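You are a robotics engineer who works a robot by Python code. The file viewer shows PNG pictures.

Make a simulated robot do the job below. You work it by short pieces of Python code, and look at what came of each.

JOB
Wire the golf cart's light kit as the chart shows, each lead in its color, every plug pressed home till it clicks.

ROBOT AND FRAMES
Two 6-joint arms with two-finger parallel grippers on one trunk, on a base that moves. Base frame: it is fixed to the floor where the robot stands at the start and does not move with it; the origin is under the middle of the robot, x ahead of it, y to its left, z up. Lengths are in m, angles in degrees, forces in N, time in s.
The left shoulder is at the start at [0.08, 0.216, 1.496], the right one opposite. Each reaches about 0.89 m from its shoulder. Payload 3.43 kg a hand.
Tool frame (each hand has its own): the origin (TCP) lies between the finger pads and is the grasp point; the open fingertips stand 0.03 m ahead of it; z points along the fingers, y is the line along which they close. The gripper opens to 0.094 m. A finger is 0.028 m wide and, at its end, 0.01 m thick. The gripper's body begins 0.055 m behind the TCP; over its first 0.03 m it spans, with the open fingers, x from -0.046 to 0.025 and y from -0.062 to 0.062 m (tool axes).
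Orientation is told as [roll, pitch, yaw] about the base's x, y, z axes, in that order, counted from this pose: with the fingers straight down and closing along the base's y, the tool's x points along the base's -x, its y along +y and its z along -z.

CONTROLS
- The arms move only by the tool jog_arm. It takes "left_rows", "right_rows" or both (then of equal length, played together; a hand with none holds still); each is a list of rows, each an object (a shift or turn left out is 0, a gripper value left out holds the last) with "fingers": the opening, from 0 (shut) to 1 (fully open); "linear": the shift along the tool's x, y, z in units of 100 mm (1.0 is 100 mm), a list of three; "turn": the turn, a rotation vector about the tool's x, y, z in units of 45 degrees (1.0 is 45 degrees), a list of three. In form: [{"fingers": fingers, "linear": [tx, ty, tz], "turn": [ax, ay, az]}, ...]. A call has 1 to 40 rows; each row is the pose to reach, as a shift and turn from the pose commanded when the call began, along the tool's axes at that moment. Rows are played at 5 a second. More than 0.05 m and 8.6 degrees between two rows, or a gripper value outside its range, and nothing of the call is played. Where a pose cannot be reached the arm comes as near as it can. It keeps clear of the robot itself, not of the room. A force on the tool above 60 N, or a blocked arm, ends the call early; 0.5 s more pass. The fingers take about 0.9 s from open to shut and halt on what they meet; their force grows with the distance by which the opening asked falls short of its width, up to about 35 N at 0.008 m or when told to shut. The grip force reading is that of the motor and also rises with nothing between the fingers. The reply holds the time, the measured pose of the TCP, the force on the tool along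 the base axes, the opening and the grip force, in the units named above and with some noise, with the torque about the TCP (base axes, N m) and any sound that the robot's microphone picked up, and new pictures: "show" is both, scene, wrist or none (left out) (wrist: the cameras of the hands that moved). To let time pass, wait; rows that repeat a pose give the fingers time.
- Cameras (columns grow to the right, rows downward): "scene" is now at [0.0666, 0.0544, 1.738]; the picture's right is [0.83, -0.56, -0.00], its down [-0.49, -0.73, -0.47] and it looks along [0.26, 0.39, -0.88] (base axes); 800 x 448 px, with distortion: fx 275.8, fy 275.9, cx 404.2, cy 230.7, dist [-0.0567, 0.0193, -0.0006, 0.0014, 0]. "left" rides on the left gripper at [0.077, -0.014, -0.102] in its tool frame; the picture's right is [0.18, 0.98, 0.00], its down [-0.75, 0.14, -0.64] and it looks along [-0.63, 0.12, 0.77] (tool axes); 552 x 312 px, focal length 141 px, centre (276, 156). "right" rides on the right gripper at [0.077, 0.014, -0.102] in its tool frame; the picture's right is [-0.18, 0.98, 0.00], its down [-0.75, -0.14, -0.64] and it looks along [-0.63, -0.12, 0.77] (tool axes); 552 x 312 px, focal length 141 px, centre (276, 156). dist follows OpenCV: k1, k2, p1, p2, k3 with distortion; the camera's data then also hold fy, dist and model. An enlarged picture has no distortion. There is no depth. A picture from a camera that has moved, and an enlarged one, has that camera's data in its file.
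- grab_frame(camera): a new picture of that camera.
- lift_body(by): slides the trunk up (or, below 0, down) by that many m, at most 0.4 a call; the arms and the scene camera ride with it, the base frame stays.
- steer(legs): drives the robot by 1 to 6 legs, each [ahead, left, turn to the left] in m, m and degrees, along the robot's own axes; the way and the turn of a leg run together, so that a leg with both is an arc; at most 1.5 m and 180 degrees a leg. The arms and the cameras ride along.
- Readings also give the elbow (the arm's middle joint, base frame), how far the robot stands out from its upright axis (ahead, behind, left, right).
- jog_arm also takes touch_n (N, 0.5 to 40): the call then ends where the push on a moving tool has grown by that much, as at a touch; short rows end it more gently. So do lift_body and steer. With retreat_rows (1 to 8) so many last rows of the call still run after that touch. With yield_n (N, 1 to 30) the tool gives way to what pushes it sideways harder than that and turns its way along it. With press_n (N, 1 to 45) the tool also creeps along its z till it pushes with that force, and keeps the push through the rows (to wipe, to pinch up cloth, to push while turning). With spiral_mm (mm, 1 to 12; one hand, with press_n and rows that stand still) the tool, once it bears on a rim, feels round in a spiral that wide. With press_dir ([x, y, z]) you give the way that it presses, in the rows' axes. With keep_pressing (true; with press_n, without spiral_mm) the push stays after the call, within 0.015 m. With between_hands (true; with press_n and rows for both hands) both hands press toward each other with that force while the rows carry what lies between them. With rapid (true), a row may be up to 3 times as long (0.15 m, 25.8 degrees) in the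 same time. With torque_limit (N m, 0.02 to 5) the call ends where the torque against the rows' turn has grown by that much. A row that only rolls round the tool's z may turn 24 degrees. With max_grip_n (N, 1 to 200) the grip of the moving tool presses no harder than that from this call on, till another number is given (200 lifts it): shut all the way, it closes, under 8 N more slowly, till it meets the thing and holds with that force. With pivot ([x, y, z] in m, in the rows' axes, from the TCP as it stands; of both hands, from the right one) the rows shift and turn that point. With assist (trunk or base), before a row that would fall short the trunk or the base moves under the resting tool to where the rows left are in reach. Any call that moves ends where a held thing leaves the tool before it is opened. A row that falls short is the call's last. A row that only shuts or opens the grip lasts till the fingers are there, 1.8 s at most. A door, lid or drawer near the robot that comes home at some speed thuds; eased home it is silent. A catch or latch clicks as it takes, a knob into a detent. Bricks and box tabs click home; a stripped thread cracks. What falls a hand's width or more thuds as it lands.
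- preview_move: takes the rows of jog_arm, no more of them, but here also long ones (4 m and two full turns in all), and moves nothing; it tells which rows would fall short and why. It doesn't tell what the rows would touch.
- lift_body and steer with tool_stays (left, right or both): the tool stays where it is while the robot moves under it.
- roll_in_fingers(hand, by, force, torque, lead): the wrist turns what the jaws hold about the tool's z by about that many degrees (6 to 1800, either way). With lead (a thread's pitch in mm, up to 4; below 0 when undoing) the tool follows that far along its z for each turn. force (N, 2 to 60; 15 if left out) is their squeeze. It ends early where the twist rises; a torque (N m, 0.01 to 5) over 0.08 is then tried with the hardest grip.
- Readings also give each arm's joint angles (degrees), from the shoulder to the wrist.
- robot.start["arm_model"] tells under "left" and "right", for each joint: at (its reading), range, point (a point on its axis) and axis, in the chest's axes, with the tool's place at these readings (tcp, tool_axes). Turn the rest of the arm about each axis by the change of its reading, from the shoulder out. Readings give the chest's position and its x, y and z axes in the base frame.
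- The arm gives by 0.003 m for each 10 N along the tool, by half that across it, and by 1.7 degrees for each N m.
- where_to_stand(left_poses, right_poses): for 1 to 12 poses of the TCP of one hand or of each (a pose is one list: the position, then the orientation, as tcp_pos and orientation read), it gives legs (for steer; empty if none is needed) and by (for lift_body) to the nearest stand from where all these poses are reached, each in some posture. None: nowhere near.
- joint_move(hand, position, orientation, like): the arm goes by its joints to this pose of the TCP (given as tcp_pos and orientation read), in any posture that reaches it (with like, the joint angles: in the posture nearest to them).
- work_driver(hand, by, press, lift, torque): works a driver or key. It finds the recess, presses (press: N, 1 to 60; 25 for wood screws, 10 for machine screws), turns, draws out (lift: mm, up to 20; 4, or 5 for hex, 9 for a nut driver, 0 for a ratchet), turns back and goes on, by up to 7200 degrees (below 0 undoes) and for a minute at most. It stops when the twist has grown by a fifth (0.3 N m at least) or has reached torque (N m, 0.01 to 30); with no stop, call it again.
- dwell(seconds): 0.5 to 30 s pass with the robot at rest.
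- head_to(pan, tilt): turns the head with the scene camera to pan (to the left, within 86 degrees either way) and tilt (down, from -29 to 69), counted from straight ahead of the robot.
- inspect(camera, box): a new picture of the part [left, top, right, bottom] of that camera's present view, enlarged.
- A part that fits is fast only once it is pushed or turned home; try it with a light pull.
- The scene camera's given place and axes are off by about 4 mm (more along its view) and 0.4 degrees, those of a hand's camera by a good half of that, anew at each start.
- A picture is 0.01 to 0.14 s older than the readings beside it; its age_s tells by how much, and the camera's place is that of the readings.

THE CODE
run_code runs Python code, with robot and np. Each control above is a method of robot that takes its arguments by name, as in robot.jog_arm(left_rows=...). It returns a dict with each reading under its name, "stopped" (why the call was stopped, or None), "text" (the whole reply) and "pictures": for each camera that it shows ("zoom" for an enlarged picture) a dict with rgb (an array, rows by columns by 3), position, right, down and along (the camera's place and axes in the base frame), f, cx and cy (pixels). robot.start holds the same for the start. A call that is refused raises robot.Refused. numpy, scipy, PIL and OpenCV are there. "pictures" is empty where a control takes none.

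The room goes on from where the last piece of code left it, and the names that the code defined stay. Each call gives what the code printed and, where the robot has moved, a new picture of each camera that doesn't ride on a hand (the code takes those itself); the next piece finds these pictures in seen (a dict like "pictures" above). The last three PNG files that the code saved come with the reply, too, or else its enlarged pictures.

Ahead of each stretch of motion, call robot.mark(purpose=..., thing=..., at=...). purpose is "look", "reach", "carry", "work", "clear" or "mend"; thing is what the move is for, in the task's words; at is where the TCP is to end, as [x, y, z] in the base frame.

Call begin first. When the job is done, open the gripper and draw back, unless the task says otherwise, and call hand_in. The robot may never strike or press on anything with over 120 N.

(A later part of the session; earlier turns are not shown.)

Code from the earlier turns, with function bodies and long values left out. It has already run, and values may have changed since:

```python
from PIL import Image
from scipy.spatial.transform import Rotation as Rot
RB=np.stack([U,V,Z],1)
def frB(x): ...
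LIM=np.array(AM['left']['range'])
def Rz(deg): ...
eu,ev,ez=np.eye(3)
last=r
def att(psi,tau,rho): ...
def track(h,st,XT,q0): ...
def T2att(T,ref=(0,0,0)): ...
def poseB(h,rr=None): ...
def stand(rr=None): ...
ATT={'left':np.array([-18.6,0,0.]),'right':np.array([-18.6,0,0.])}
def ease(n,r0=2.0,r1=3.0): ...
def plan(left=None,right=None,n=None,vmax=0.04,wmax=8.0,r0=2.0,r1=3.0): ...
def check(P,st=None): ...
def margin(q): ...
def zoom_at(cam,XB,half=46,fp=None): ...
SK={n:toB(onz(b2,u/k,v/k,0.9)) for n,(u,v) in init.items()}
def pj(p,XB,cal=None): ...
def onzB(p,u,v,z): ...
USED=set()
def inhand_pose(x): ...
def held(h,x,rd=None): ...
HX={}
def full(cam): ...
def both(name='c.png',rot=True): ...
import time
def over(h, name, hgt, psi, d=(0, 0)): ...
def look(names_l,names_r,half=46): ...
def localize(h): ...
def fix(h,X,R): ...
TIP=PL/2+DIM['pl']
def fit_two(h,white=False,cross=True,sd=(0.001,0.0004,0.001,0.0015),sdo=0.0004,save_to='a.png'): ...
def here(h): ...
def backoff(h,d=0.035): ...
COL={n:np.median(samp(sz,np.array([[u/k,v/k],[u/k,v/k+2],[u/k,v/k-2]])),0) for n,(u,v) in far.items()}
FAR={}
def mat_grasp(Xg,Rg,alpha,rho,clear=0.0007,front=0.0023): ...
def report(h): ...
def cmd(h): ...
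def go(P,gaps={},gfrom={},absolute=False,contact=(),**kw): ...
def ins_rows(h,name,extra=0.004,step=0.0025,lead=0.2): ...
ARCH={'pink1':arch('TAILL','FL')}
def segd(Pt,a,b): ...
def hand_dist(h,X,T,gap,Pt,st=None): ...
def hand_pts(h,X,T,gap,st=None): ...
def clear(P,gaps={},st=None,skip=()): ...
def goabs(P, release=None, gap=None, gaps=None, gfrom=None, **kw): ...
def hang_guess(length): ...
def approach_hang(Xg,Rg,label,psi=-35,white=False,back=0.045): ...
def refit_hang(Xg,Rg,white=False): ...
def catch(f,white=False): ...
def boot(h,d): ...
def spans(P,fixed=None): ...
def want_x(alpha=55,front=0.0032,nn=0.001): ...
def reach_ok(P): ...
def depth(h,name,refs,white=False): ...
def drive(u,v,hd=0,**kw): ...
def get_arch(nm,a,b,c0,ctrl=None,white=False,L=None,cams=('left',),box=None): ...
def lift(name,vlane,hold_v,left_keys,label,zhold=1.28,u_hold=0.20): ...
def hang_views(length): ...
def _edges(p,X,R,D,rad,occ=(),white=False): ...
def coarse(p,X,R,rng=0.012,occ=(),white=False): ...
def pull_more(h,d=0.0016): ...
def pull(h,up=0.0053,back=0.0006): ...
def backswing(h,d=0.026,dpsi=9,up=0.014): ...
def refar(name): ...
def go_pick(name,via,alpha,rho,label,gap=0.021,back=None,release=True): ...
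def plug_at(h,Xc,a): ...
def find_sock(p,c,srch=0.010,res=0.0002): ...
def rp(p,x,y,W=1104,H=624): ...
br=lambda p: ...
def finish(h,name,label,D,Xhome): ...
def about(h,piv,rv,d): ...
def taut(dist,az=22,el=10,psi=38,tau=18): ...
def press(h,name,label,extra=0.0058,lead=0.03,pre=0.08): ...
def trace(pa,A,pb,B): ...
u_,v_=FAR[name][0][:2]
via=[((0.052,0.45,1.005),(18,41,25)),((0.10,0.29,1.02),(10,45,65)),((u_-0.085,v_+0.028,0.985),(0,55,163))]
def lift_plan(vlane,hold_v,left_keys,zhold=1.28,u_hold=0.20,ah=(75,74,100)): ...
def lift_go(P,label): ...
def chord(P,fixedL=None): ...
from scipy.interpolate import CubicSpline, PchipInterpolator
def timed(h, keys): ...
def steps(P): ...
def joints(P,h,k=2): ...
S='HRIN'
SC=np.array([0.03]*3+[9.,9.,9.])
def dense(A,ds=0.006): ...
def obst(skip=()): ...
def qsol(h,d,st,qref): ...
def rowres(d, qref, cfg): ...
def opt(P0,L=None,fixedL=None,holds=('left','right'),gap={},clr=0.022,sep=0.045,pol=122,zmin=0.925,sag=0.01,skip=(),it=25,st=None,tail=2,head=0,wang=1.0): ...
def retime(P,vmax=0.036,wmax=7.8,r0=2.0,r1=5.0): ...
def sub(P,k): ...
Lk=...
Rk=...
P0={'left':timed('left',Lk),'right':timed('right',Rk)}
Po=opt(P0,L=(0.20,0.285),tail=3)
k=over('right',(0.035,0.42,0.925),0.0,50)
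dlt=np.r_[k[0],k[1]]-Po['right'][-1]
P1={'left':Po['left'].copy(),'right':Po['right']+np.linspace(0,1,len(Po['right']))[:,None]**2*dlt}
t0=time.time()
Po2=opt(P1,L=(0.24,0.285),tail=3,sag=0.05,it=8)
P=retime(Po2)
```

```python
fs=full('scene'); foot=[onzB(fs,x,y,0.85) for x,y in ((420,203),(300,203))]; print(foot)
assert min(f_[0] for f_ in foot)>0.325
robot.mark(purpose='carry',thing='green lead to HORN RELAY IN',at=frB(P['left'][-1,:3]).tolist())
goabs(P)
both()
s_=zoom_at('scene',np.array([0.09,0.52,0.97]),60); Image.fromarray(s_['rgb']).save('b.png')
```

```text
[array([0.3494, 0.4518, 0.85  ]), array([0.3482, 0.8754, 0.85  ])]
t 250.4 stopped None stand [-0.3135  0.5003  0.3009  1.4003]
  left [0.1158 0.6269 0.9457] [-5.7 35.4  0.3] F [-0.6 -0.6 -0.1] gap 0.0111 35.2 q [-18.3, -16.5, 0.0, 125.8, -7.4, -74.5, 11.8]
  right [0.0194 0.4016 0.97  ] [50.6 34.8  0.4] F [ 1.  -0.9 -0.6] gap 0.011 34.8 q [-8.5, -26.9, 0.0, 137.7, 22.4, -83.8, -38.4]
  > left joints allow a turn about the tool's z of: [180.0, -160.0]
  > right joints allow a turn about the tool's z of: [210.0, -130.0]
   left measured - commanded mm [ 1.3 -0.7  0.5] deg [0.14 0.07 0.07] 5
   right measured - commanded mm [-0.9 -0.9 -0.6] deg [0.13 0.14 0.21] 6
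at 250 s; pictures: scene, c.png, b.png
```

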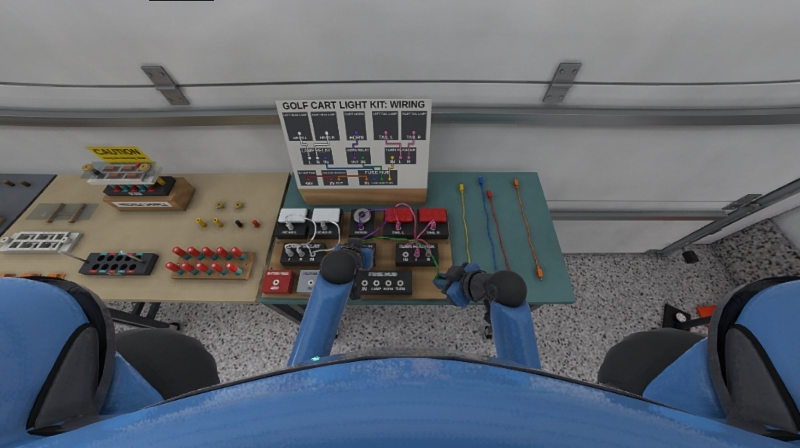

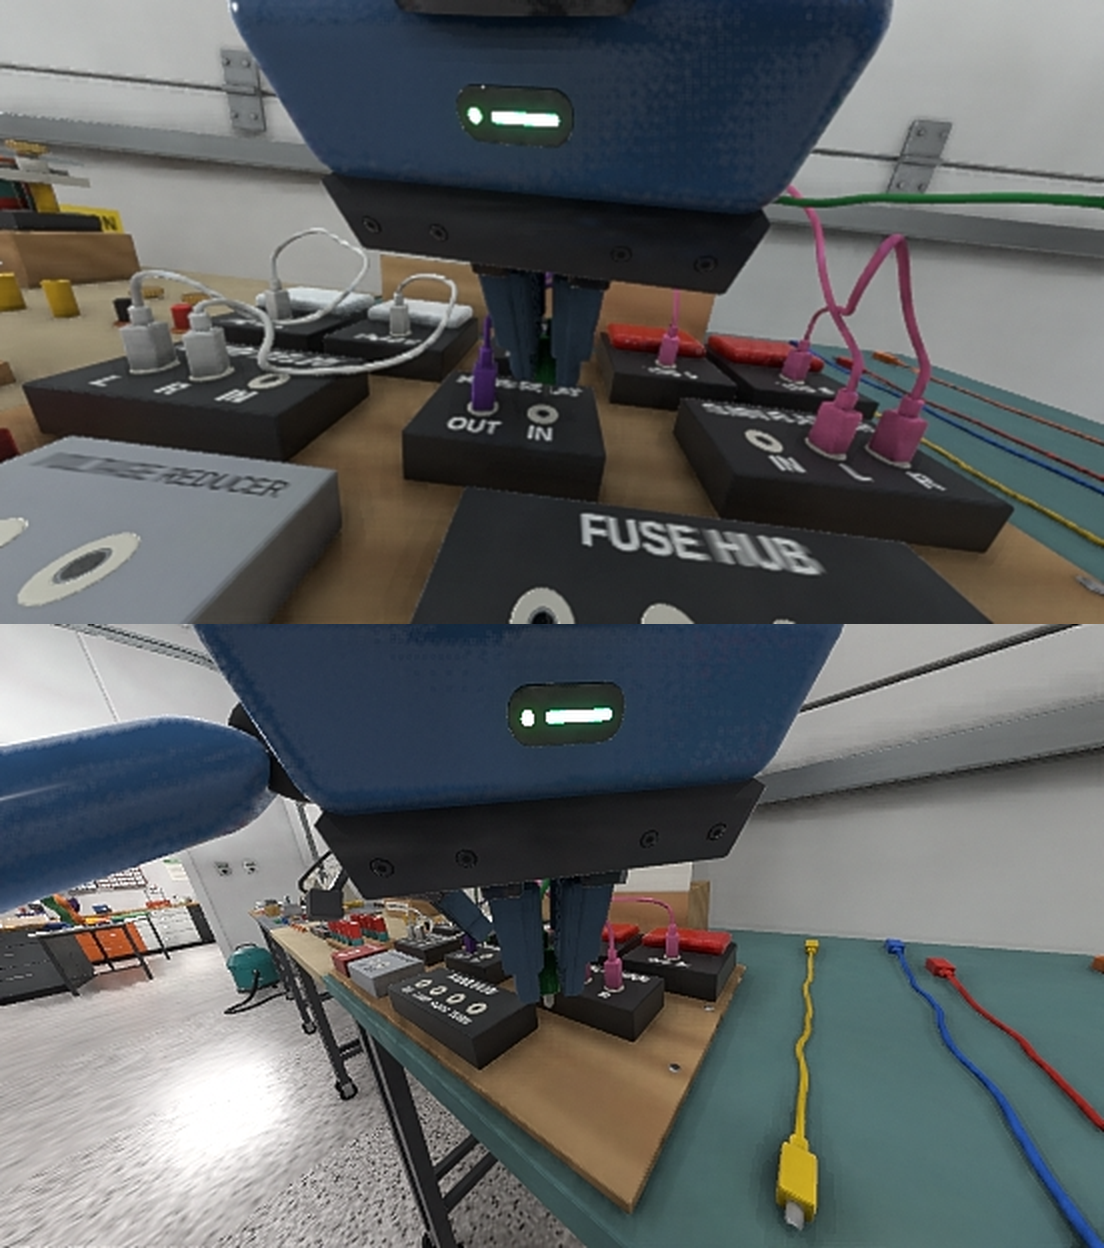

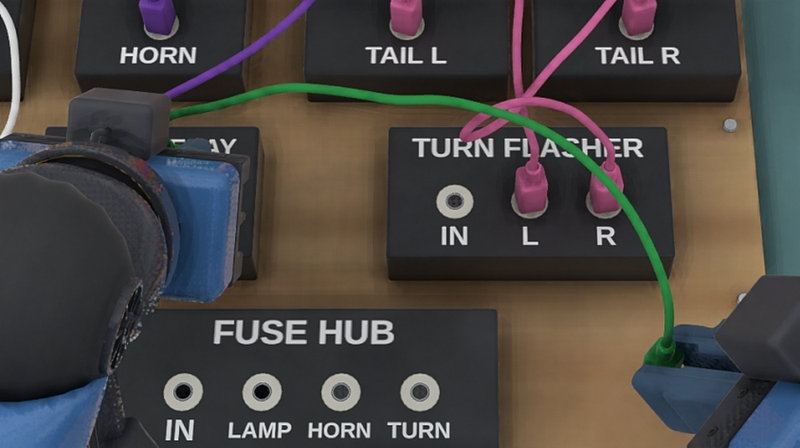

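```python
look(['HRIN','FIN','VOUT'],['HIN+HLAMP','HHORN+HTURN']); localize('left'); localize('right')
pr=full('right'); print(pj(pr,held('left',HX['left'])[0]))
HX['left'],_=fit_two('left',save_to='a.png'); report('left'); ins_rows('left','HRIN');
```

```text
left 320 [('HRIN', [0.4, -0.8], 0.96)]
left 321 [('FIN', [0.6, -1.0], 0.96)]
left 322 []
right 323 [('LRIN', [-0.8, -0.6], 0.85), ('HRIN', [-0.2, 0.2], 0.93), ('VOUT', [-0.1, 0.4], 0.89), ('HIN', [0.1, 0.2], 0.92), ('HLAMP', [0.1, 0.4], 0.93), ('HHORN', [0.1, 0.4], 0.94), ('HTURN', [0.1, 0.5], 0.94), ('VIN', [-0.2, 0.4], 0.86), ('BAT', [-0.2, -0.2], 0.88)]
right 324 [('HIN', [0.0, 0.2], 0.91), ('HLAMP', [0.1, 0.3], 0.93), ('HHORN', [0.1, 0.4], 0.93), ('HTURN', [0.1, 0.5], 0.94)]
left located: shift mm [-0.29  0.74 -0.12] turn 0.01 n 2 rms 0.16
right located: shift mm [-0.02 -0.2  -0.1 ] turn 0.01 n 13 rms 0.13
[310.1658 157.9093]
left in hand [-0.69  0.23 29.27 53.95  0.41 -0.14] n 28 9 rms 0.67
left plug front clear of fingertips mm 3.46 tip edge middle at n 0.12
tip over socket mm [ 0.47 -0.03 10.95] axis [-0.011  0.004 -1.   ]
at 250 s; pictures: a.png
```

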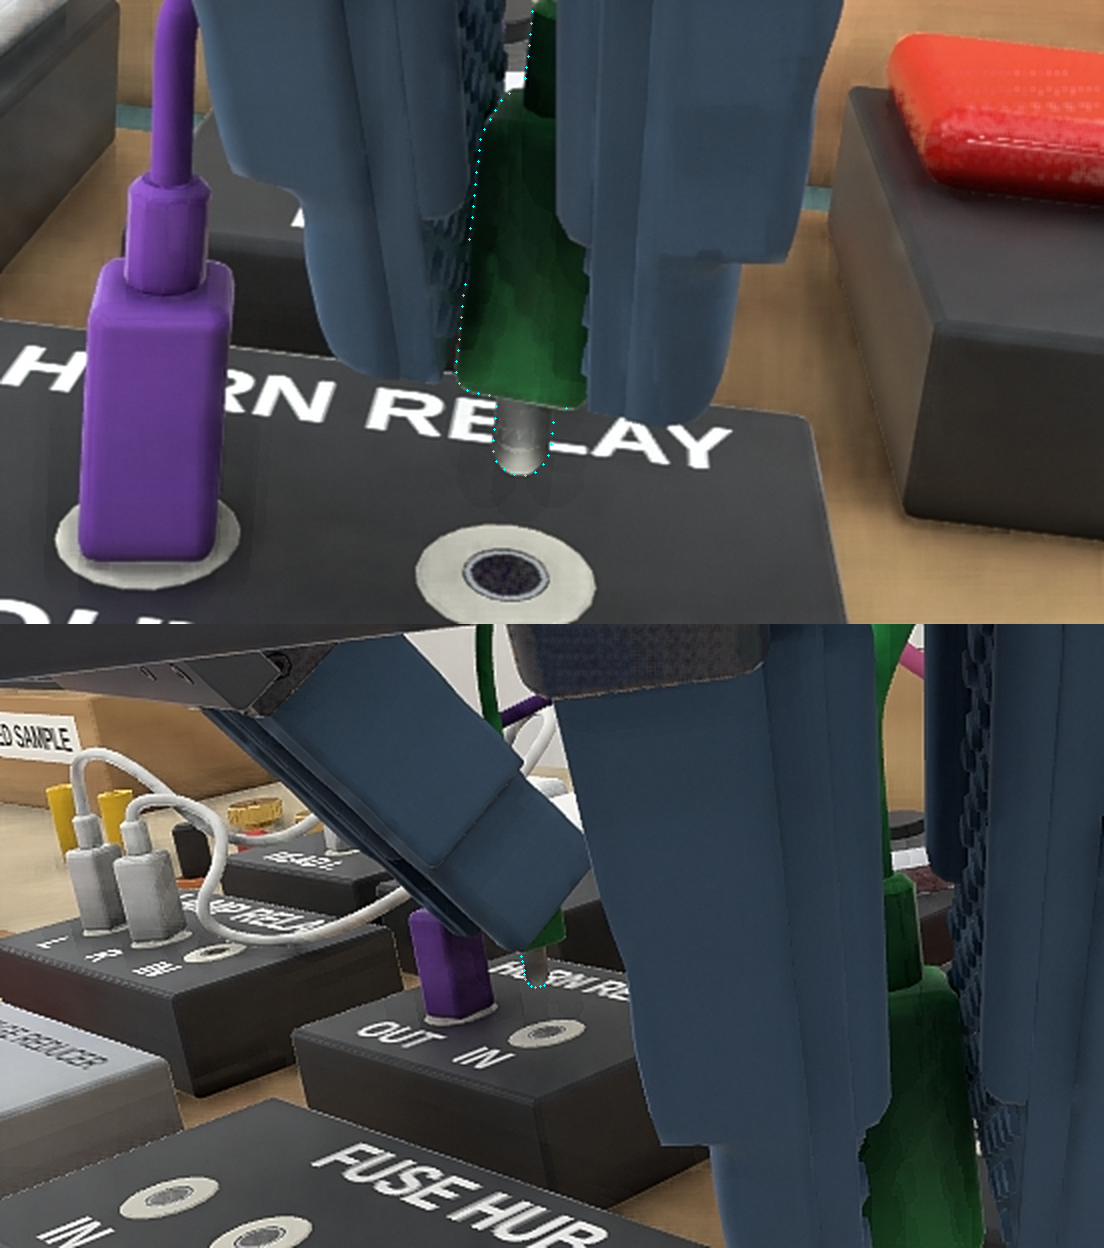

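```python
ok=press('left','HRIN','green plug into HORN RELAY IN',extra=0.0058); print(ok)
depth('left','HRIN',['FIN','HIN'])
```

```text
tip over socket mm [ 0.47 -0.03 10.95] axis [-0.011  0.004 -1.   ]
last row [ 0.1154  0.627   0.9191 -5.9274 35.5147 -0.0206] first home [0.1149 0.6271 0.9247]
t 253.0 stopped None stand [-0.3155  0.4988  0.2936  1.4   ]
  left [0.1141 0.6285 0.9246] [-6.3 37.  -0.4] F [ 1.3  0.5 14.6] gap 0.0111 34.7 q [-18.0, -18.2, 0.0, 122.6, -7.4, -68.2, 12.5]
  right [0.0186 0.4018 0.9698] [50.3 34.8  0.2] F [ 1.   0.8 -0.2] gap 0.011 34.7 q [-8.7, -26.9, 0.0, 137.6, 22.3, -83.6, -38.2]
  > left joints allow a turn about the tool's z of: [180.0, -160.0]
  > heard: snap
   left measured - commanded mm [-0.   0.8  6.1] deg [-0.25 -1.35  0.06] 6
from home mm [-0.74  1.38 -0.08]
t 253.9 stopped None stand [-0.3128  0.4989  0.3009  1.3997]
  left [0.1154 0.6285 0.9269] [-6.3 36.1 -0.5] F [ 2.1 -1.6 -7.2] gap 0.0111 35.2 q [-18.1, -17.8, 0.0, 123.2, -7.1, -69.8, 12.2]
  right [0.0202 0.4028 0.9703] [50.4 34.8  0.3] F [-0.3  0.2  0.2] gap 0.011 34.7 q [-8.7, -26.8, 0.0, 137.8, 22.3, -83.8, -38.1]
  > left joints allow a turn about the tool's z of: [180.0, -160.0]
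   left measured - commanded mm [ 1.8  0.8 -3.2] deg [-0.11  0.22  0.06] 7
after pull, from home mm [0.55 1.38 2.17]
True
left located: shift mm [-0.77 -0.66 -0.33] turn 0.02 n 1 rms 0.0
left in hand [-0.83  0.24 29.13 54.56  0.    0.  ] n 20 0 rms 0.9
HRIN front face over socket mm [ 0.26 -0.21  2.18]
at 254 s; pictures: scene, a.png
```

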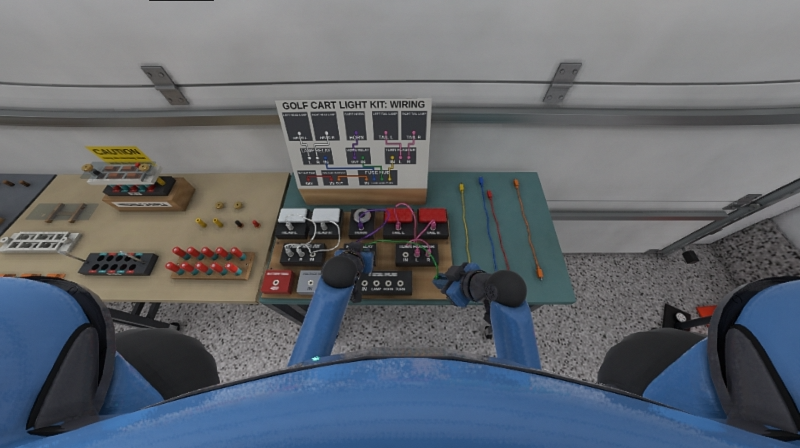

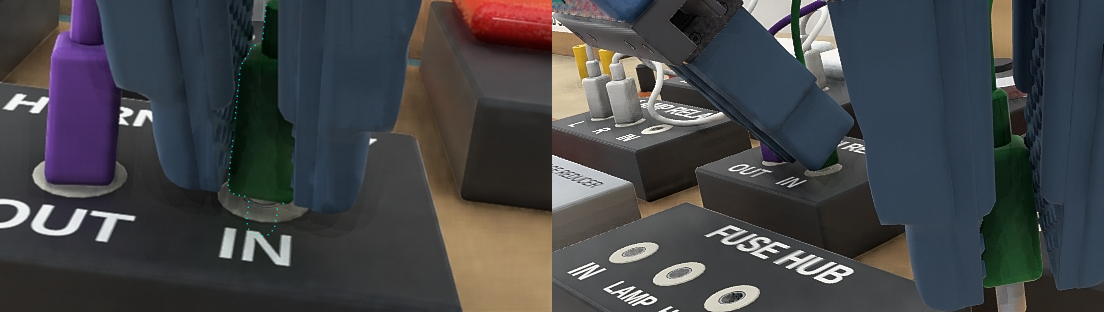

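```python
def light_pull(h,name,label,Xhome,untilt=0.6):
    fz=(np.array(last[h+'_force'])@RB)[2]; up=(fz+3.0)/2250; Xc,Tc=cmd(h); X,T=poseB(h); piv=Xc+(SK[name]-[0,0,0.004]-X)
    rv=-Rz(ATT[h][0])@np.array([0,1.,0])*np.radians(untilt)
    robot.mark(purpose='work',thing='light pull on the '+label,at=frB(Xhome).tolist())
    goabs({h:np.array([about(h,piv,rv*w,ez*up*w) for w in (0.55,1,1,1)])}); print('after pull, from home mm',np.round((poseB(h)[0]-Xhome)*1000,2))
def press(h,name,label,extra=0.0058,lead=0.05,pre=0.10):
    D,Xhome=ins_rows(h,name,extra,lead=lead); piv0=SK[name]-[0,0,0.004]-fix(h,Xhome,np.eye(3))[0]
    for d in D:
        s=(Xhome[2]+0.001-d[2])*1000
        if s>0:
            dR=Rot.from_rotvec(Rz(d[3])@np.array([0,1.,0])*np.radians(pre*s)).as_matrix(); T=att(*d[3:]); d[:3]+=piv0-dR@piv0; d[3:]=T2att(dR@T,d[3:])
    HOME[h]=Xhome; robot.mark(purpose='work',thing=label,at=frB(Xhome).tolist())
    rr=go({h:np.r_[D,D[-1:]]},touch_n=25); e=poseB(h)[0]-Xhome; print('from home mm',np.round(e*1000,2))
    ok='snap' in rr['text'] and not rr['stopped']
    if ok: USED.add(name); light_pull(h,name,label,Xhome,pre*(extra*1000+1)+0.2)
    return ok
HOME={}
h='left'; Xhome=np.array([0.1149,0.6271,0.9247]); Xc,Tc=cmd(h); X,T=poseB(h); piv=Xc+(SK['HRIN']-[0,0,0.004]-X); rv=Rz(-6)@np.array([0,1.,0])*np.radians(1.1); print(Xc)
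D=np.array([about(h,piv,rv*w,-ez*0.0120*w+np.array([0.0002,0,0])*w) for w in (0.3,0.55,0.8,1,1)])
robot.mark(purpose='work',thing='green plug into HORN RELAY IN',at=frB(Xhome).tolist())
rr=goabs({h:D},touch_n=30); print(np.round((poseB(h)[0]-Xhome)*1000,2))
depth('left','HRIN',['FIN','HIN'])
```

```text
[0.1136 0.6277 0.9301]
t 255.1 stopped None stand [-0.3148  0.5008  0.319   1.4013]
  left [0.1144 0.6276 0.9246] [-6.1 36.5 -0.3] F [-0.5  3.9 13.5] gap 0.0111 34.7 q [-18.3, -17.7, 0.0, 122.4, -7.5, -69.2, 12.7]
  right [0.0188 0.4029 0.9702] [50.3 34.9  0.1] F [-0.3 -1.1 -0.9] gap 0.011 35.1 q [-8.7, -26.9, 0.0, 137.6, 22.3, -83.6, -38.2]
  > left joints allow a turn about the tool's z of: [180.0, -160.0]
   left measured - commanded mm [-0.2  0.   6.2] deg [-0.17 -1.21  0.14] 8
[-0.46  0.54 -0.12]
left located: shift mm [ 0.03  0.18 -0.22] turn 0.0 n 1 rms 0.05
left in hand [-0.83  0.27 29.18 54.54  0.    0.  ] n 17 0 rms 0.83
HRIN front face over socket mm [ 0.34 -0.12  0.07]
at 255 s; pictures: scene, a.png
```

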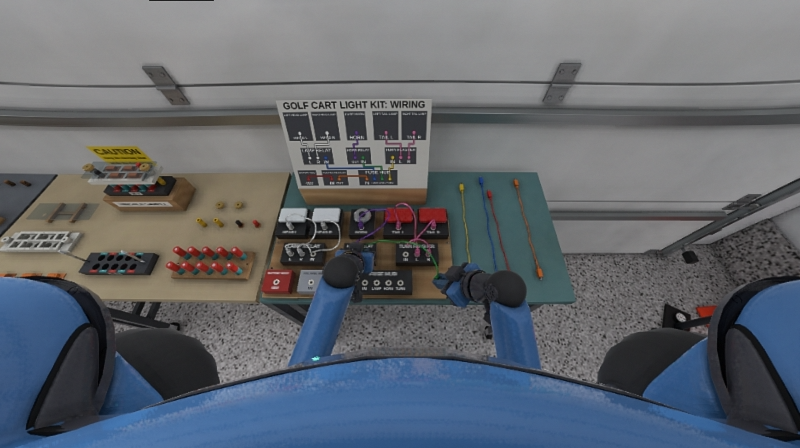

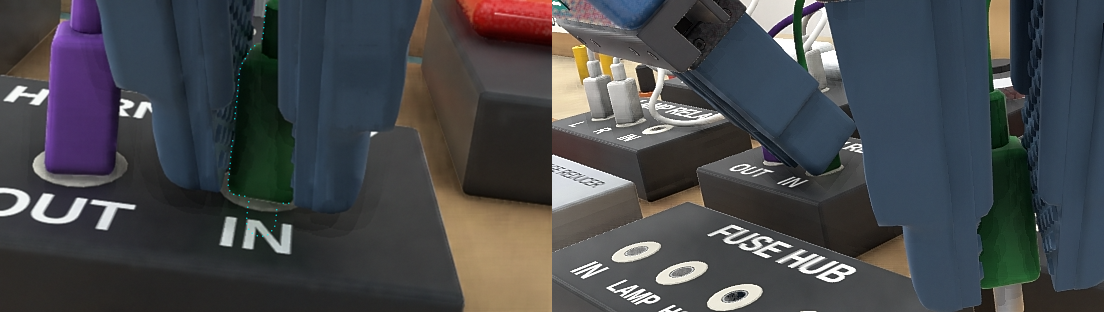

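```python
light_pull('left','HRIN','green plug in HORN RELAY IN',Xhome,1.0)
depth('left','HRIN',['FIN','HIN'])
```

```text
t 256.0 stopped None stand [-0.3135  0.4999  0.3009  1.4004]
  left [0.1152 0.6279 0.9246] [-6.1 36.2  0.1] F [ 1.   2.5 -3.2] gap 0.0111 34.8 q [-18.3, -17.8, 0.0, 122.8, -7.5, -69.4, 12.2]
  right [0.0193 0.4022 0.9701] [50.4 34.8  0.3] F [ 0.2 -0.2 -0.2] gap 0.011 34.9 q [-8.7, -26.9, 0.0, 137.7, 22.3, -83.8, -38.2]
  > left joints allow a turn about the tool's z of: [180.0, -160.0]
   left measured - commanded mm [ 1.2  0.2 -0.8] deg [ 0.19 -0.02 -0.15] 9
after pull, from home mm [ 0.27  0.85 -0.1 ]
left located: shift mm [-0.5  -0.43 -0.26] turn 0.01 n 1 rms 0.01
left in hand [-0.89  0.26 29.24 54.5   0.    0.  ] n 28 0 rms 0.94
HRIN front face over socket mm [ 0.49 -0.37 -0.04]
at 256 s; pictures: scene, a.png
```

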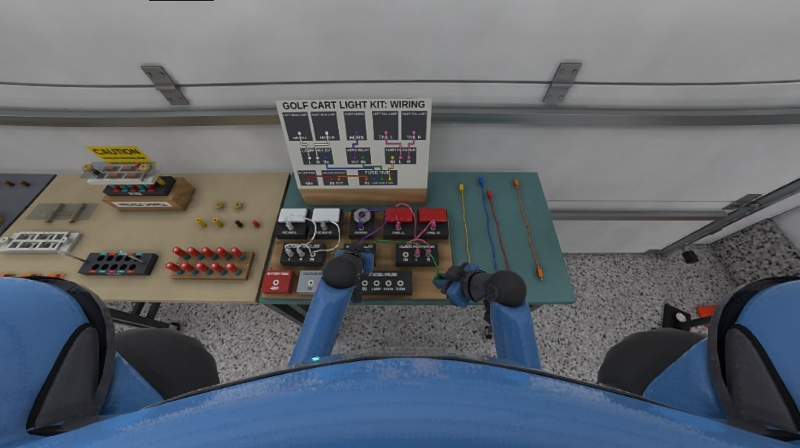

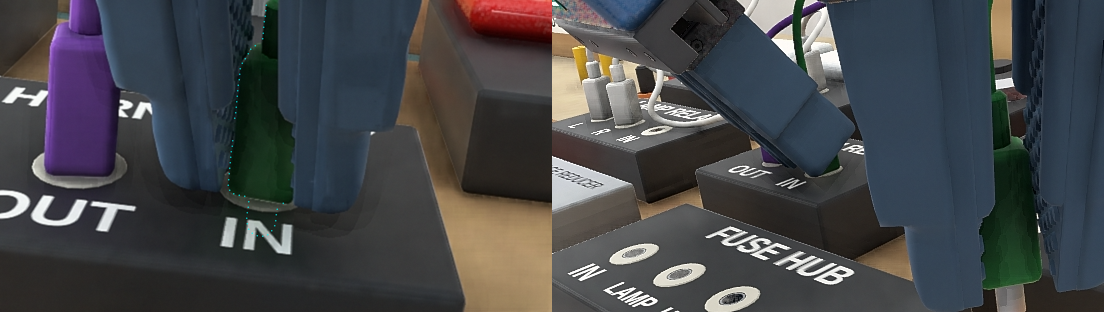

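```python
S='HHORN'
Lk=[(3,*backoff('left',0.045)),(6,(0.066,0.665,1.0),(-14,35,0)),(11,(0.075,0.745,1.0),(-30,34,0))]
Xr_=here('right')
Rk=[(3,Xr_[:3]+[-0.002,0.012,0],Xr_[3:]),(7,(0.003,0.475,0.968),(41,34.8,0)),(9,*over('right',S,0.022,35,(-0.015,-0.012))),(12,*over('right',S,0.010,32))]
P={'left':timed('left',Lk),'right':timed('right',Rk)}; P['left']=np.r_[P['left'],P['left'][-1:]]
check(P); clear(P,{'left':0.024}); spans(P,('left','HRIN')); steps(P); assert reach_ok(P)
robot.mark(purpose='carry',thing='green lead to FUSE HUB HORN',at=frB(P['right'][-1,:3]).tolist())
goabs(P,release='left',gap=0.024)
both()
```

```text
left 12 rows; margin 5.9 max step 10.6 end [ 22. -16.   0. 136.  26. -97. -44.]
right 12 rows; margin 9.1 max step 10.6 end [-50. -16.   0. 125. -11. -76.  18.]
   left to purple 4 mm fingers row 0 | end 84 tips
   hands apart 131 mm body row 8
   boot to boot mm [232, 229, 224, 217, 208, 196, 182, 159, 140, 131, 122, 119]
   left path 0.184 steps mm [11, 17, 17, 20, 23, 17, 17, 21, 21, 16, 6, 0] deg [0, 0, 0, 1, 3, 3, 4, 4, 4, 3, 1, 0]
   right path 0.151 steps mm [2, 4, 6, 10, 15, 18, 19, 29, 24, 10, 9, 4] deg [0, 0, 0, 1, 2, 3, 3, 3, 3, 1, 1, 0]
every row is in reach
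t 259.5 stopped None stand [-0.314   0.4995  0.3063  1.4005]
  left [0.0761 0.7472 0.9998] [-29.6  34.    0.3] F [-0.3 -0.1 -0.1] gap 0.0242 0.0 q [22.5, -16.1, 0.0, 136.3, 26.6, -96.9, -43.9]
  right [0.0234 0.5393 0.942 ] [31.8 34.8 -0.2] F [-0.3 -0.5 -0.2] gap 0.011 34.4 q [-50.7, -15.9, 0.0, 125.0, -11.1, -76.1, 18.4]
  > left joints allow a turn about the tool's z of: [120.0, -210.0]
  > right joints allow a turn about the tool's z of: [150.0, -190.0]
   left measured - commanded mm [ 1.   1.9 -0.2] deg [ 0.12 -0.11  0.06] 10
   right measured - commanded mm [-0.1  0.1 -1.7] deg [-0.09 -0.06 -0.04] 7
at 260 s; pictures: scene, c.png
```

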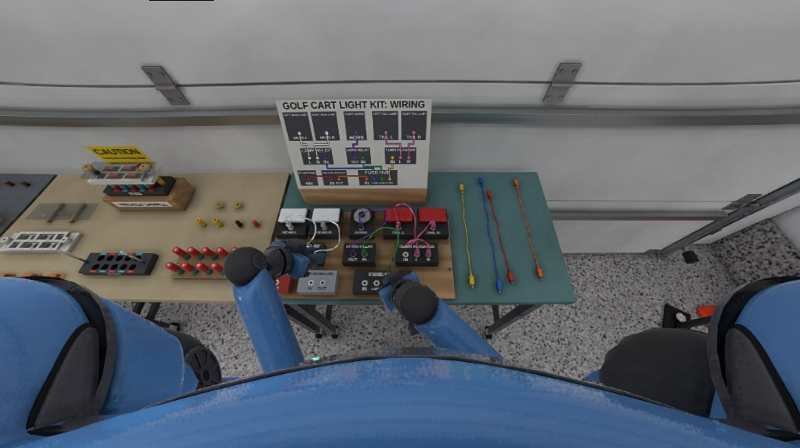

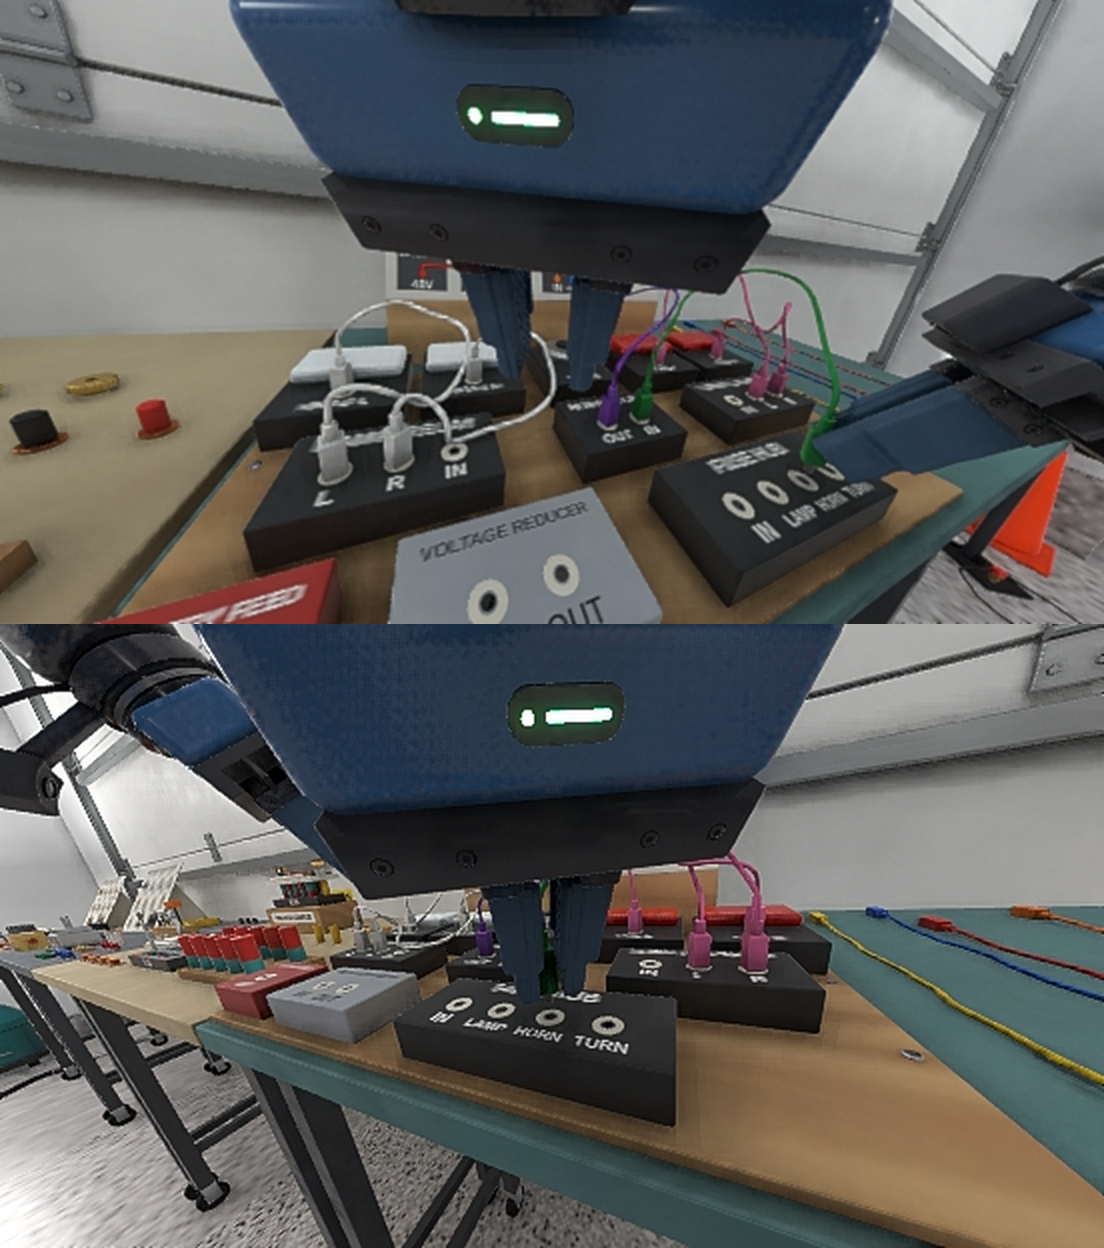

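```python
look(['HIN+HLAMP','HHORN'],['HHORN+HTURN','HLAMP']); localize('left'); localize('right')
HX['right'],_=fit_two('right',sd=(0.0006,0.0003,0.0006,0.0008),save_to='a.png'); report('right'); ins_rows('right','HHORN');
```

```text
left 339 [('HIN', [0.7, 0.9], 0.96), ('HLAMP', [0.6, 1.2], 0.96), ('HHORN', [0.6, 1.4], 0.94)]
left 340 [('HIN', [0.7, 0.9], 0.96), ('HLAMP', [0.6, 1.2], 0.96), ('HHORN', [0.6, 1.4], 0.93)]
right 341 [('HHORN', [1.0, 1.1], 0.93), ('HTURN', [1.0, 0.9], 0.94)]
right 342 [('HIN', [1.0, 1.1], 0.94), ('HLAMP', [1.0, 1.2], 0.94), ('HHORN', [1.0, 1.1], 0.93)]
left located: shift mm [-0.9  -0.32  0.53] turn 0.03 n 6 rms 0.17
right located: shift mm [-0.55 -0.8  -0.29] turn 0.01 n 5 rms 0.19
right in hand [-5.78 -0.02 32.21 53.32  0.37 -0.24] n 47 56 rms 0.6
right plug front clear of fingertips mm 2.66 tip edge middle at n 5.96
tip over socket mm [-0.63 -0.74  7.37] axis [-0.027 -0.019 -0.999]
at 260 s; pictures: a.png
```

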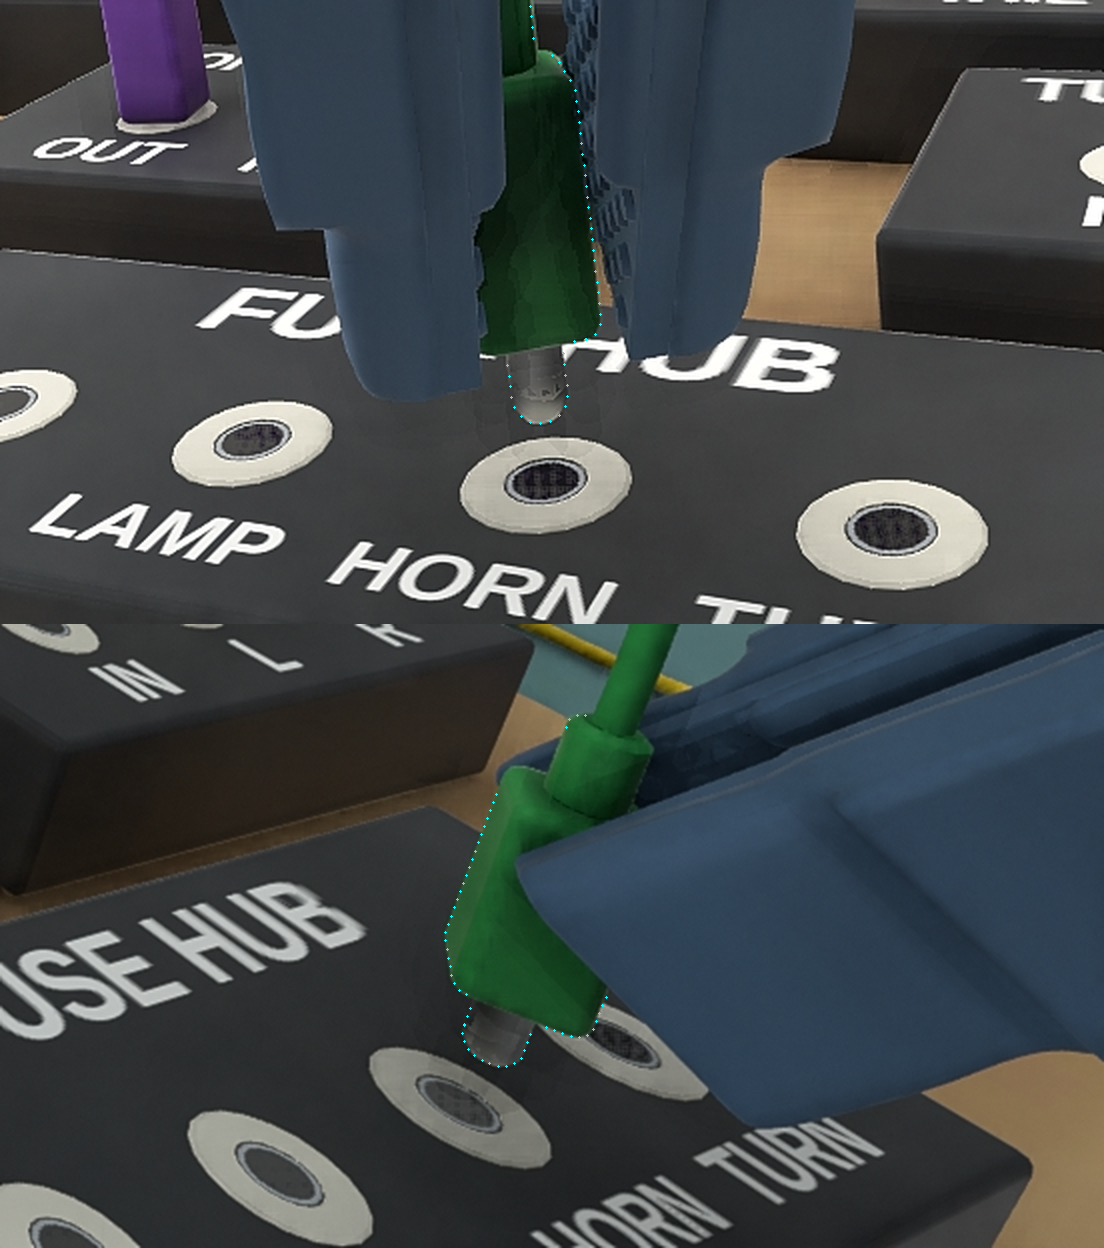

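```python
HX['right'],_=fit_two('right',sd=(0.0006,0.0003,0.0006,0.0008),save_to=None)
ok=press('right','HHORN','green plug into FUSE HUB HORN',extra=0.0062); print(ok)
depth('right','HHORN',['HTURN','HLAMP'])
```

```text
right in hand [-5.88 -0.05 32.4  53.23  0.18 -0.16] n 46 56 rms 0.53
tip over socket mm [-0.49 -0.69  7.28] axis [-0.028 -0.02  -0.999]
t 261.7 stopped None stand [-0.3152  0.4992  0.3009  1.4006]
  left [0.0739 0.7463 0.9997] [-29.4  34.1   0.4] F [-0.1 -0.5  0.5] gap 0.0242 0.0 q [22.5, -16.1, 0.0, 136.2, 26.5, -96.8, -43.9]
  right [0.0218 0.5381 0.9242] [31.9 37.2  0. ] F [ 0.1 -1.5 11.4] gap 0.011 35.4 q [-51.3, -17.7, 0.0, 122.1, -12.5, -69.5, 20.4]
  > right joints allow a turn about the tool's z of: [150.0, -190.0]
  > heard: snap
   right measured - commanded mm [-1.5 -1.3  4.3] deg [ 0.51 -0.98 -0.12] 8
from home mm [-0.73 -0.94  0.12]
t 262.6 stopped None stand [-0.3135  0.4995  0.3117  1.4009]
  left [0.0755 0.7475 0.9999] [-29.5  34.1   0.3] F [ 0.2 -0.8 -0.5] gap 0.0242 0.0 q [22.5, -16.1, 0.0, 136.3, 26.6, -96.9, -43.9]
  right [0.0218 0.5381 0.9241] [32.  37.2  0.1] F [1.3 2.3 0.9] gap 0.011 35.2 q [-51.4, -17.9, 0.0, 122.4, -12.7, -69.4, 20.6]
  > right joints allow a turn about the tool's z of: [150.0, -190.0]
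   right measured - commanded mm [-1.  -1.  -1.7] deg [ 0.05 -0.21 -0.04] 9
after pull, from home mm [-0.76 -0.97  0.09]
True
right located: shift mm [-0.14 -0.08 -0.3 ] turn 0.0 n 3 rms 0.15
right in hand [-5.94  0.01 32.12 53.32  0.    0.  ] n 33 0 rms 0.83
HHORN front face over socket mm [-0.28 -0.1   0.51]
at 263 s; pictures: scene, a.png
```

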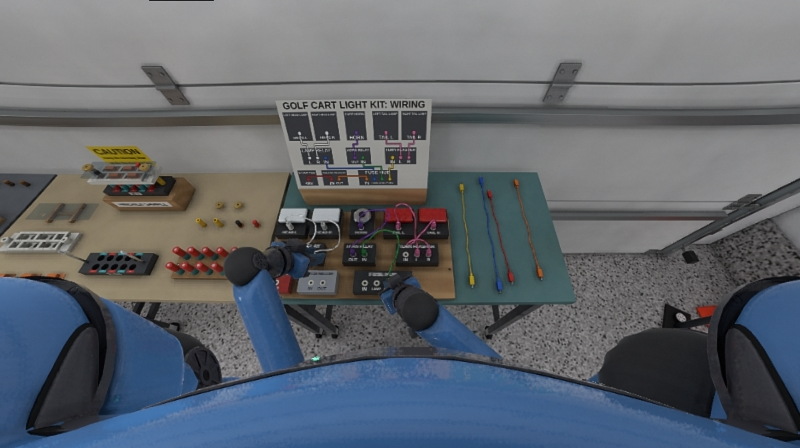

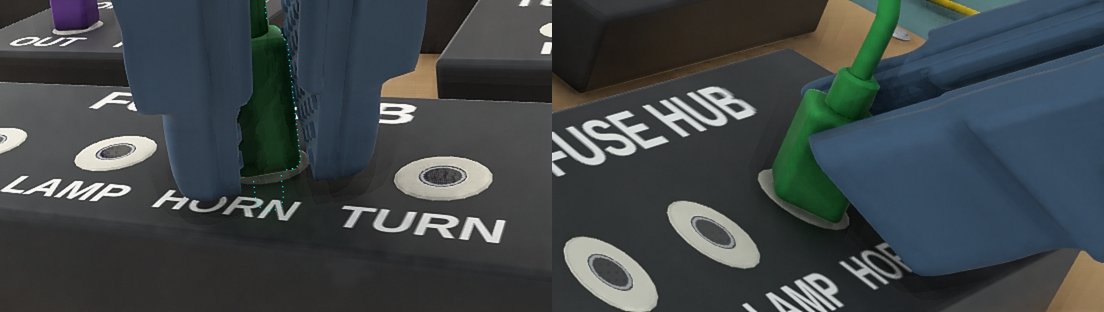

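```python
def pull_on(h,label,dz):
    Xc,Tc=cmd(h); c0=np.r_[Xc,T2att(Tc,ATT[h])]; robot.mark(purpose='work',thing='light pull on the '+label,at=frB(HOME[h]).tolist())
    goabs({h:np.array([c0+np.r_[0,0,dz,0,0,0]]*2)}); print('from home',np.round((poseB(h)[0]-HOME[h])*1000,2))
pull_on('right','green plug in FUSE HUB HORN',0.0019)
depth('right','HHORN',['HTURN','HLAMP'])
get_arch('green','HRIN','HHORN',COL['green'],ctrl=[[0.135,0.615,0.965],[0.135,0.585,1.0],[0.12,0.545,1.02],[0.095,0.525,1.015],[0.065,0.53,0.99],[0.045,0.546,0.96]],L=0.305)
```

```text
t 263.1 stopped None stand [-0.3127  0.4989  0.3063  1.3998]
  left [0.0756 0.747  0.9992] [-29.8  34.    0.1] F [-0.3  0.9  0.1] gap 0.0242 0.0 q [22.5, -16.1, 0.0, 136.3, 26.6, -96.9, -43.9]
  right [0.0226 0.5372 0.9239] [32.  36.8  0.2] F [ 2.   3.  -4.8] gap 0.011 34.8 q [-51.3, -17.8, 0.0, 122.5, -12.4, -69.9, 20.4]
  > right joints allow a turn about the tool's z of: [150.0, -190.0]
   right measured - commanded mm [-0.2 -1.9 -3.8] deg [-0.09  0.13 -0.11] 10
from home [-0.   -1.85 -0.13]
right located: shift mm [-0.7   0.9   0.08] turn 0.01 n 3 rms 0.16
right in hand [-6.05  0.   32.14 53.22  0.    0.  ] n 40 0 rms 0.81
HHORN front face over socket mm [-0.19 -0.08  0.57]
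green [[0.135, 0.611, 0.97], [0.149, 0.565, 1.002], [0.124, 0.526, 1.021], [0.082, 0.525, 1.001], [0.052, 0.544, 0.963]]
at 263 s; pictures: scene, a.png, c.png
```

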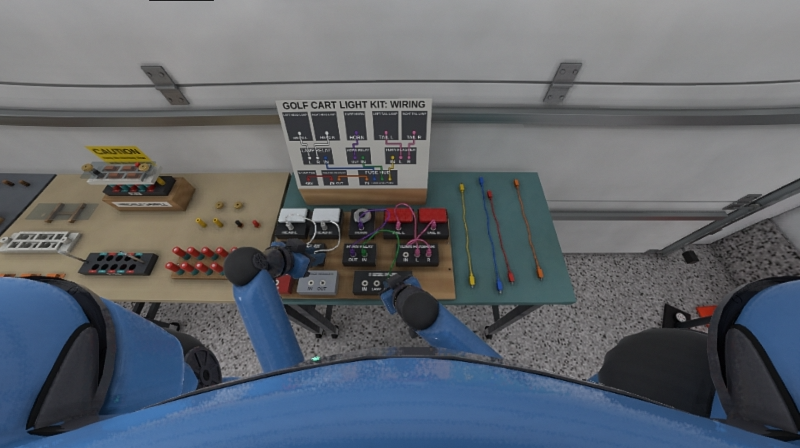

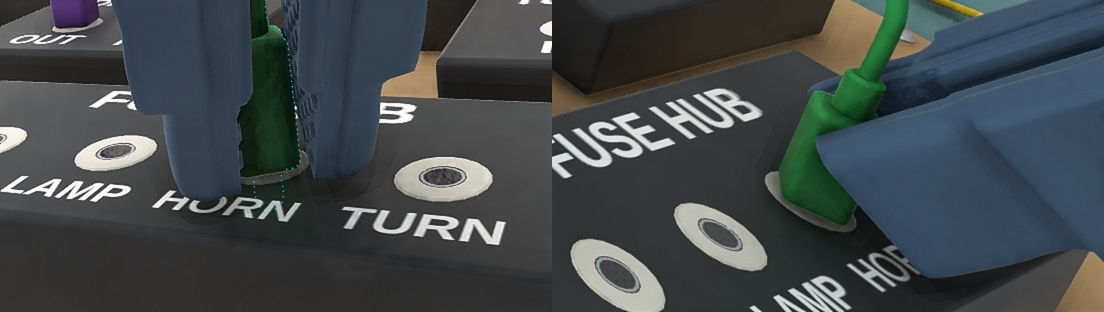

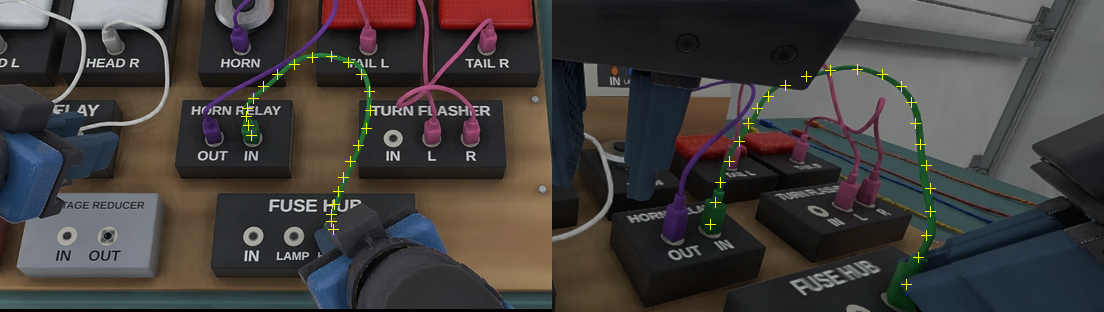

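```python
name='blue'; refar(name); Xp,ap=mat_grasp(*FAR[name],55,180); print(Xp,ap)
for v0 in (0.499,0.52,0.54,0.57,0.60):
    st=np.array([-0.313,v0,0.3,1.40])
    Q=track('right',st,[(Xp+[0,0,0.06],att(*ap)),(Xp+[0,0,0.022],att(*ap)),(Xp,att(*ap))],[10,40,0,50,10,-50,170]); print(v0,np.round(Q).tolist(),[round(margin(q),1) for q in Q])
    for psi in (5,15,25):
        X,a=over('right','HLAMP',0.0,psi); Q=track('right',st,[(X,att(*a))],last['right_joint angles']); X2,a2=over('right','HLAMP',-0.01,psi); print('   HLAMP',psi,np.round(Q[0,0]),[ (round(x[0]*1000),x[1]) for x in (hand_dist('right',X,att(*a),0.011,dense(ARCH['green']),st),hand_dist('right',X2,att(*a2),0.021,dense(ARCH['green']),st))])
    X,a=over('left','LRIN',0.0,0); print('   LRIN',np.round(track('left',st,[(X,att(*a))],[0,0,0,110,0,-80,0])))
```

```text
plug [0.4473 0.2254 0.2595] n 84 rms 0.29
[0.4251 0.2253 0.8794] [  0.2595  55.     180.    ]
0.499 [[7.0, 23.0, 0.0, 70.0, 10.0, -38.0, 168.0], [7.0, 24.0, 0.0, 61.0, 12.0, -31.0, 166.0], [7.0, 25.0, 0.0, 55.0, 13.0, -26.0, 164.0]] [np.float64(3.7), np.float64(6.1), np.float64(8.2)]
Traceback (most recent call last):
  File "code150", line 6, in <module>
    X,a=over('right','HLAMP',0.0,psi); Q=track('right',st,[(X,att(*a))],last['right_joint angles']); X2,a2=over('right','HLAMP',-0.01,psi); print('   HLAMP',psi,np.round(Q[0,0]),[ (round(x[0]*1000),x[1]) for x in (hand_dist('right',X,att(*a),0.011,dense(ARCH['green']),st),hand_dist('right',X2,att(*a2),0.021,dense(ARCH['green']),st))])
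                                                                                                                                                                                                                      ~~~~~~~~~^^^^^^^^^^^^^^^^^^^^^^^^^^^^^^^^^^^^^^^^^^^^^^^^^
  File "code54", line 24, in hand_dist
    W=X-T[:,2]*0.205; best=min(best,((segd(Pt,X-T[:,2]*0.14,W)-0.043).min(),'wrist')); E=elbow_of(h,X,T,st)
                                                                                         ~~~~~~~~^^^^^^^^^^
  File "code54", line 17, in elbow_of
    st=st or stand(); s=ikB(h,st,X,T)
       ^^^^^^^^^^^^^
ValueError: The truth value of an array with more than one element is ambiguous. Use a.any() or a.all()
at 263 s; pictures: b.png
```

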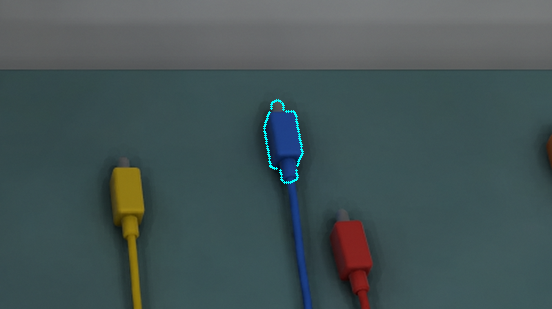

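```python
for v0 in (0.54,0.57,0.60,0.63):
    st=(-0.313,v0,0.3,1.40)
    for psi in (0,10,20,30):
        X,a=over('right','HLAMP',0.0,psi); Q=track('right',st,[(X,att(*a))],last['right_joint angles']); X2,a2=over('right','HLAMP',-0.01,psi); print(v0,'   HLAMP',psi,np.round(Q[0,0]),[ (round(x[0]*1000),x[1]) for x in (hand_dist('right',X,att(*a),0.011,dense(ARCH['green']),st),hand_dist('right',X2,att(*a2),0.021,dense(ARCH['green']),st))])
for psi in (-20,0,15):
    X,a=over('left','LRIN',0.0,psi); print('   LRIN',np.round(track('left',stand(),[(X,att(*a))],[0,0,0,110,0,-80,0])))
u_,v_=FAR[name][0][:2]
via=[((0.02,0.44,0.985),(28,43,18)),((0.11,0.34,1.02),(14,47,62)),((u_-0.10,v_+0.005,0.975),(4,55,150))]
P=plan(right=[backswing('right')]+via+[(Xp+[0,0,0.022],ap)],vmax=0.042,wmax=8.3); check(P); clear(P,{'right':0.021}); print(reach_ok(P)); joints(P,'right'); print(np.round(P['right'][:8],3))
```

```text
Traceback (most recent call last):
  File "code151", line 4, in <module>
    X,a=over('right','HLAMP',0.0,psi); Q=track('right',st,[(X,att(*a))],last['right_joint angles']); X2,a2=over('right','HLAMP',-0.01,psi); print(v0,'   HLAMP',psi,np.round(Q[0,0]),[ (round(x[0]*1000),x[1]) for x in (hand_dist('right',X,att(*a),0.011,dense(ARCH['green']),st),hand_dist('right',X2,att(*a2),0.021,dense(ARCH['green']),st))])
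                                         ~~~~~^^^^^^^^^^^^^^^^^^^^^^^^^^^^^^^^^^^^^^^^^^^^^^^^^^^^^
  File "code13", line 7, in track
    s=ikB(h,st,X,T)
  File "code10", line 14, in ikB
    Rr=Rz(st[2]); return ik_chest(h,Rr.T@(X-np.array([st[0],st[1],st[3]])),Rr.T@T)
                         ~~~~~~~~^^^^^^^^^^^^^^^^^^^^^^^^^^^^^^^^^^^^^^^^^^^^^^^^^
  File "code6", line 22, in ik_chest
    f=np.array([np.sin(fa)*np.cos(yaw),np.sin(fa)*np.sin(yaw),-np.cos(fa)]); y=np.array([-np.sin(yaw),np.cos(yaw),0]); F=np.stack([np.cross(y,f),y,f],1)
                                                                                                                         ~~~~~~~~^^^^^^^^^^^^^^^^^^^^^^^
ValueError: all input arrays must have the same shape
at 263 s; pictures: none, as the robot has not moved
```

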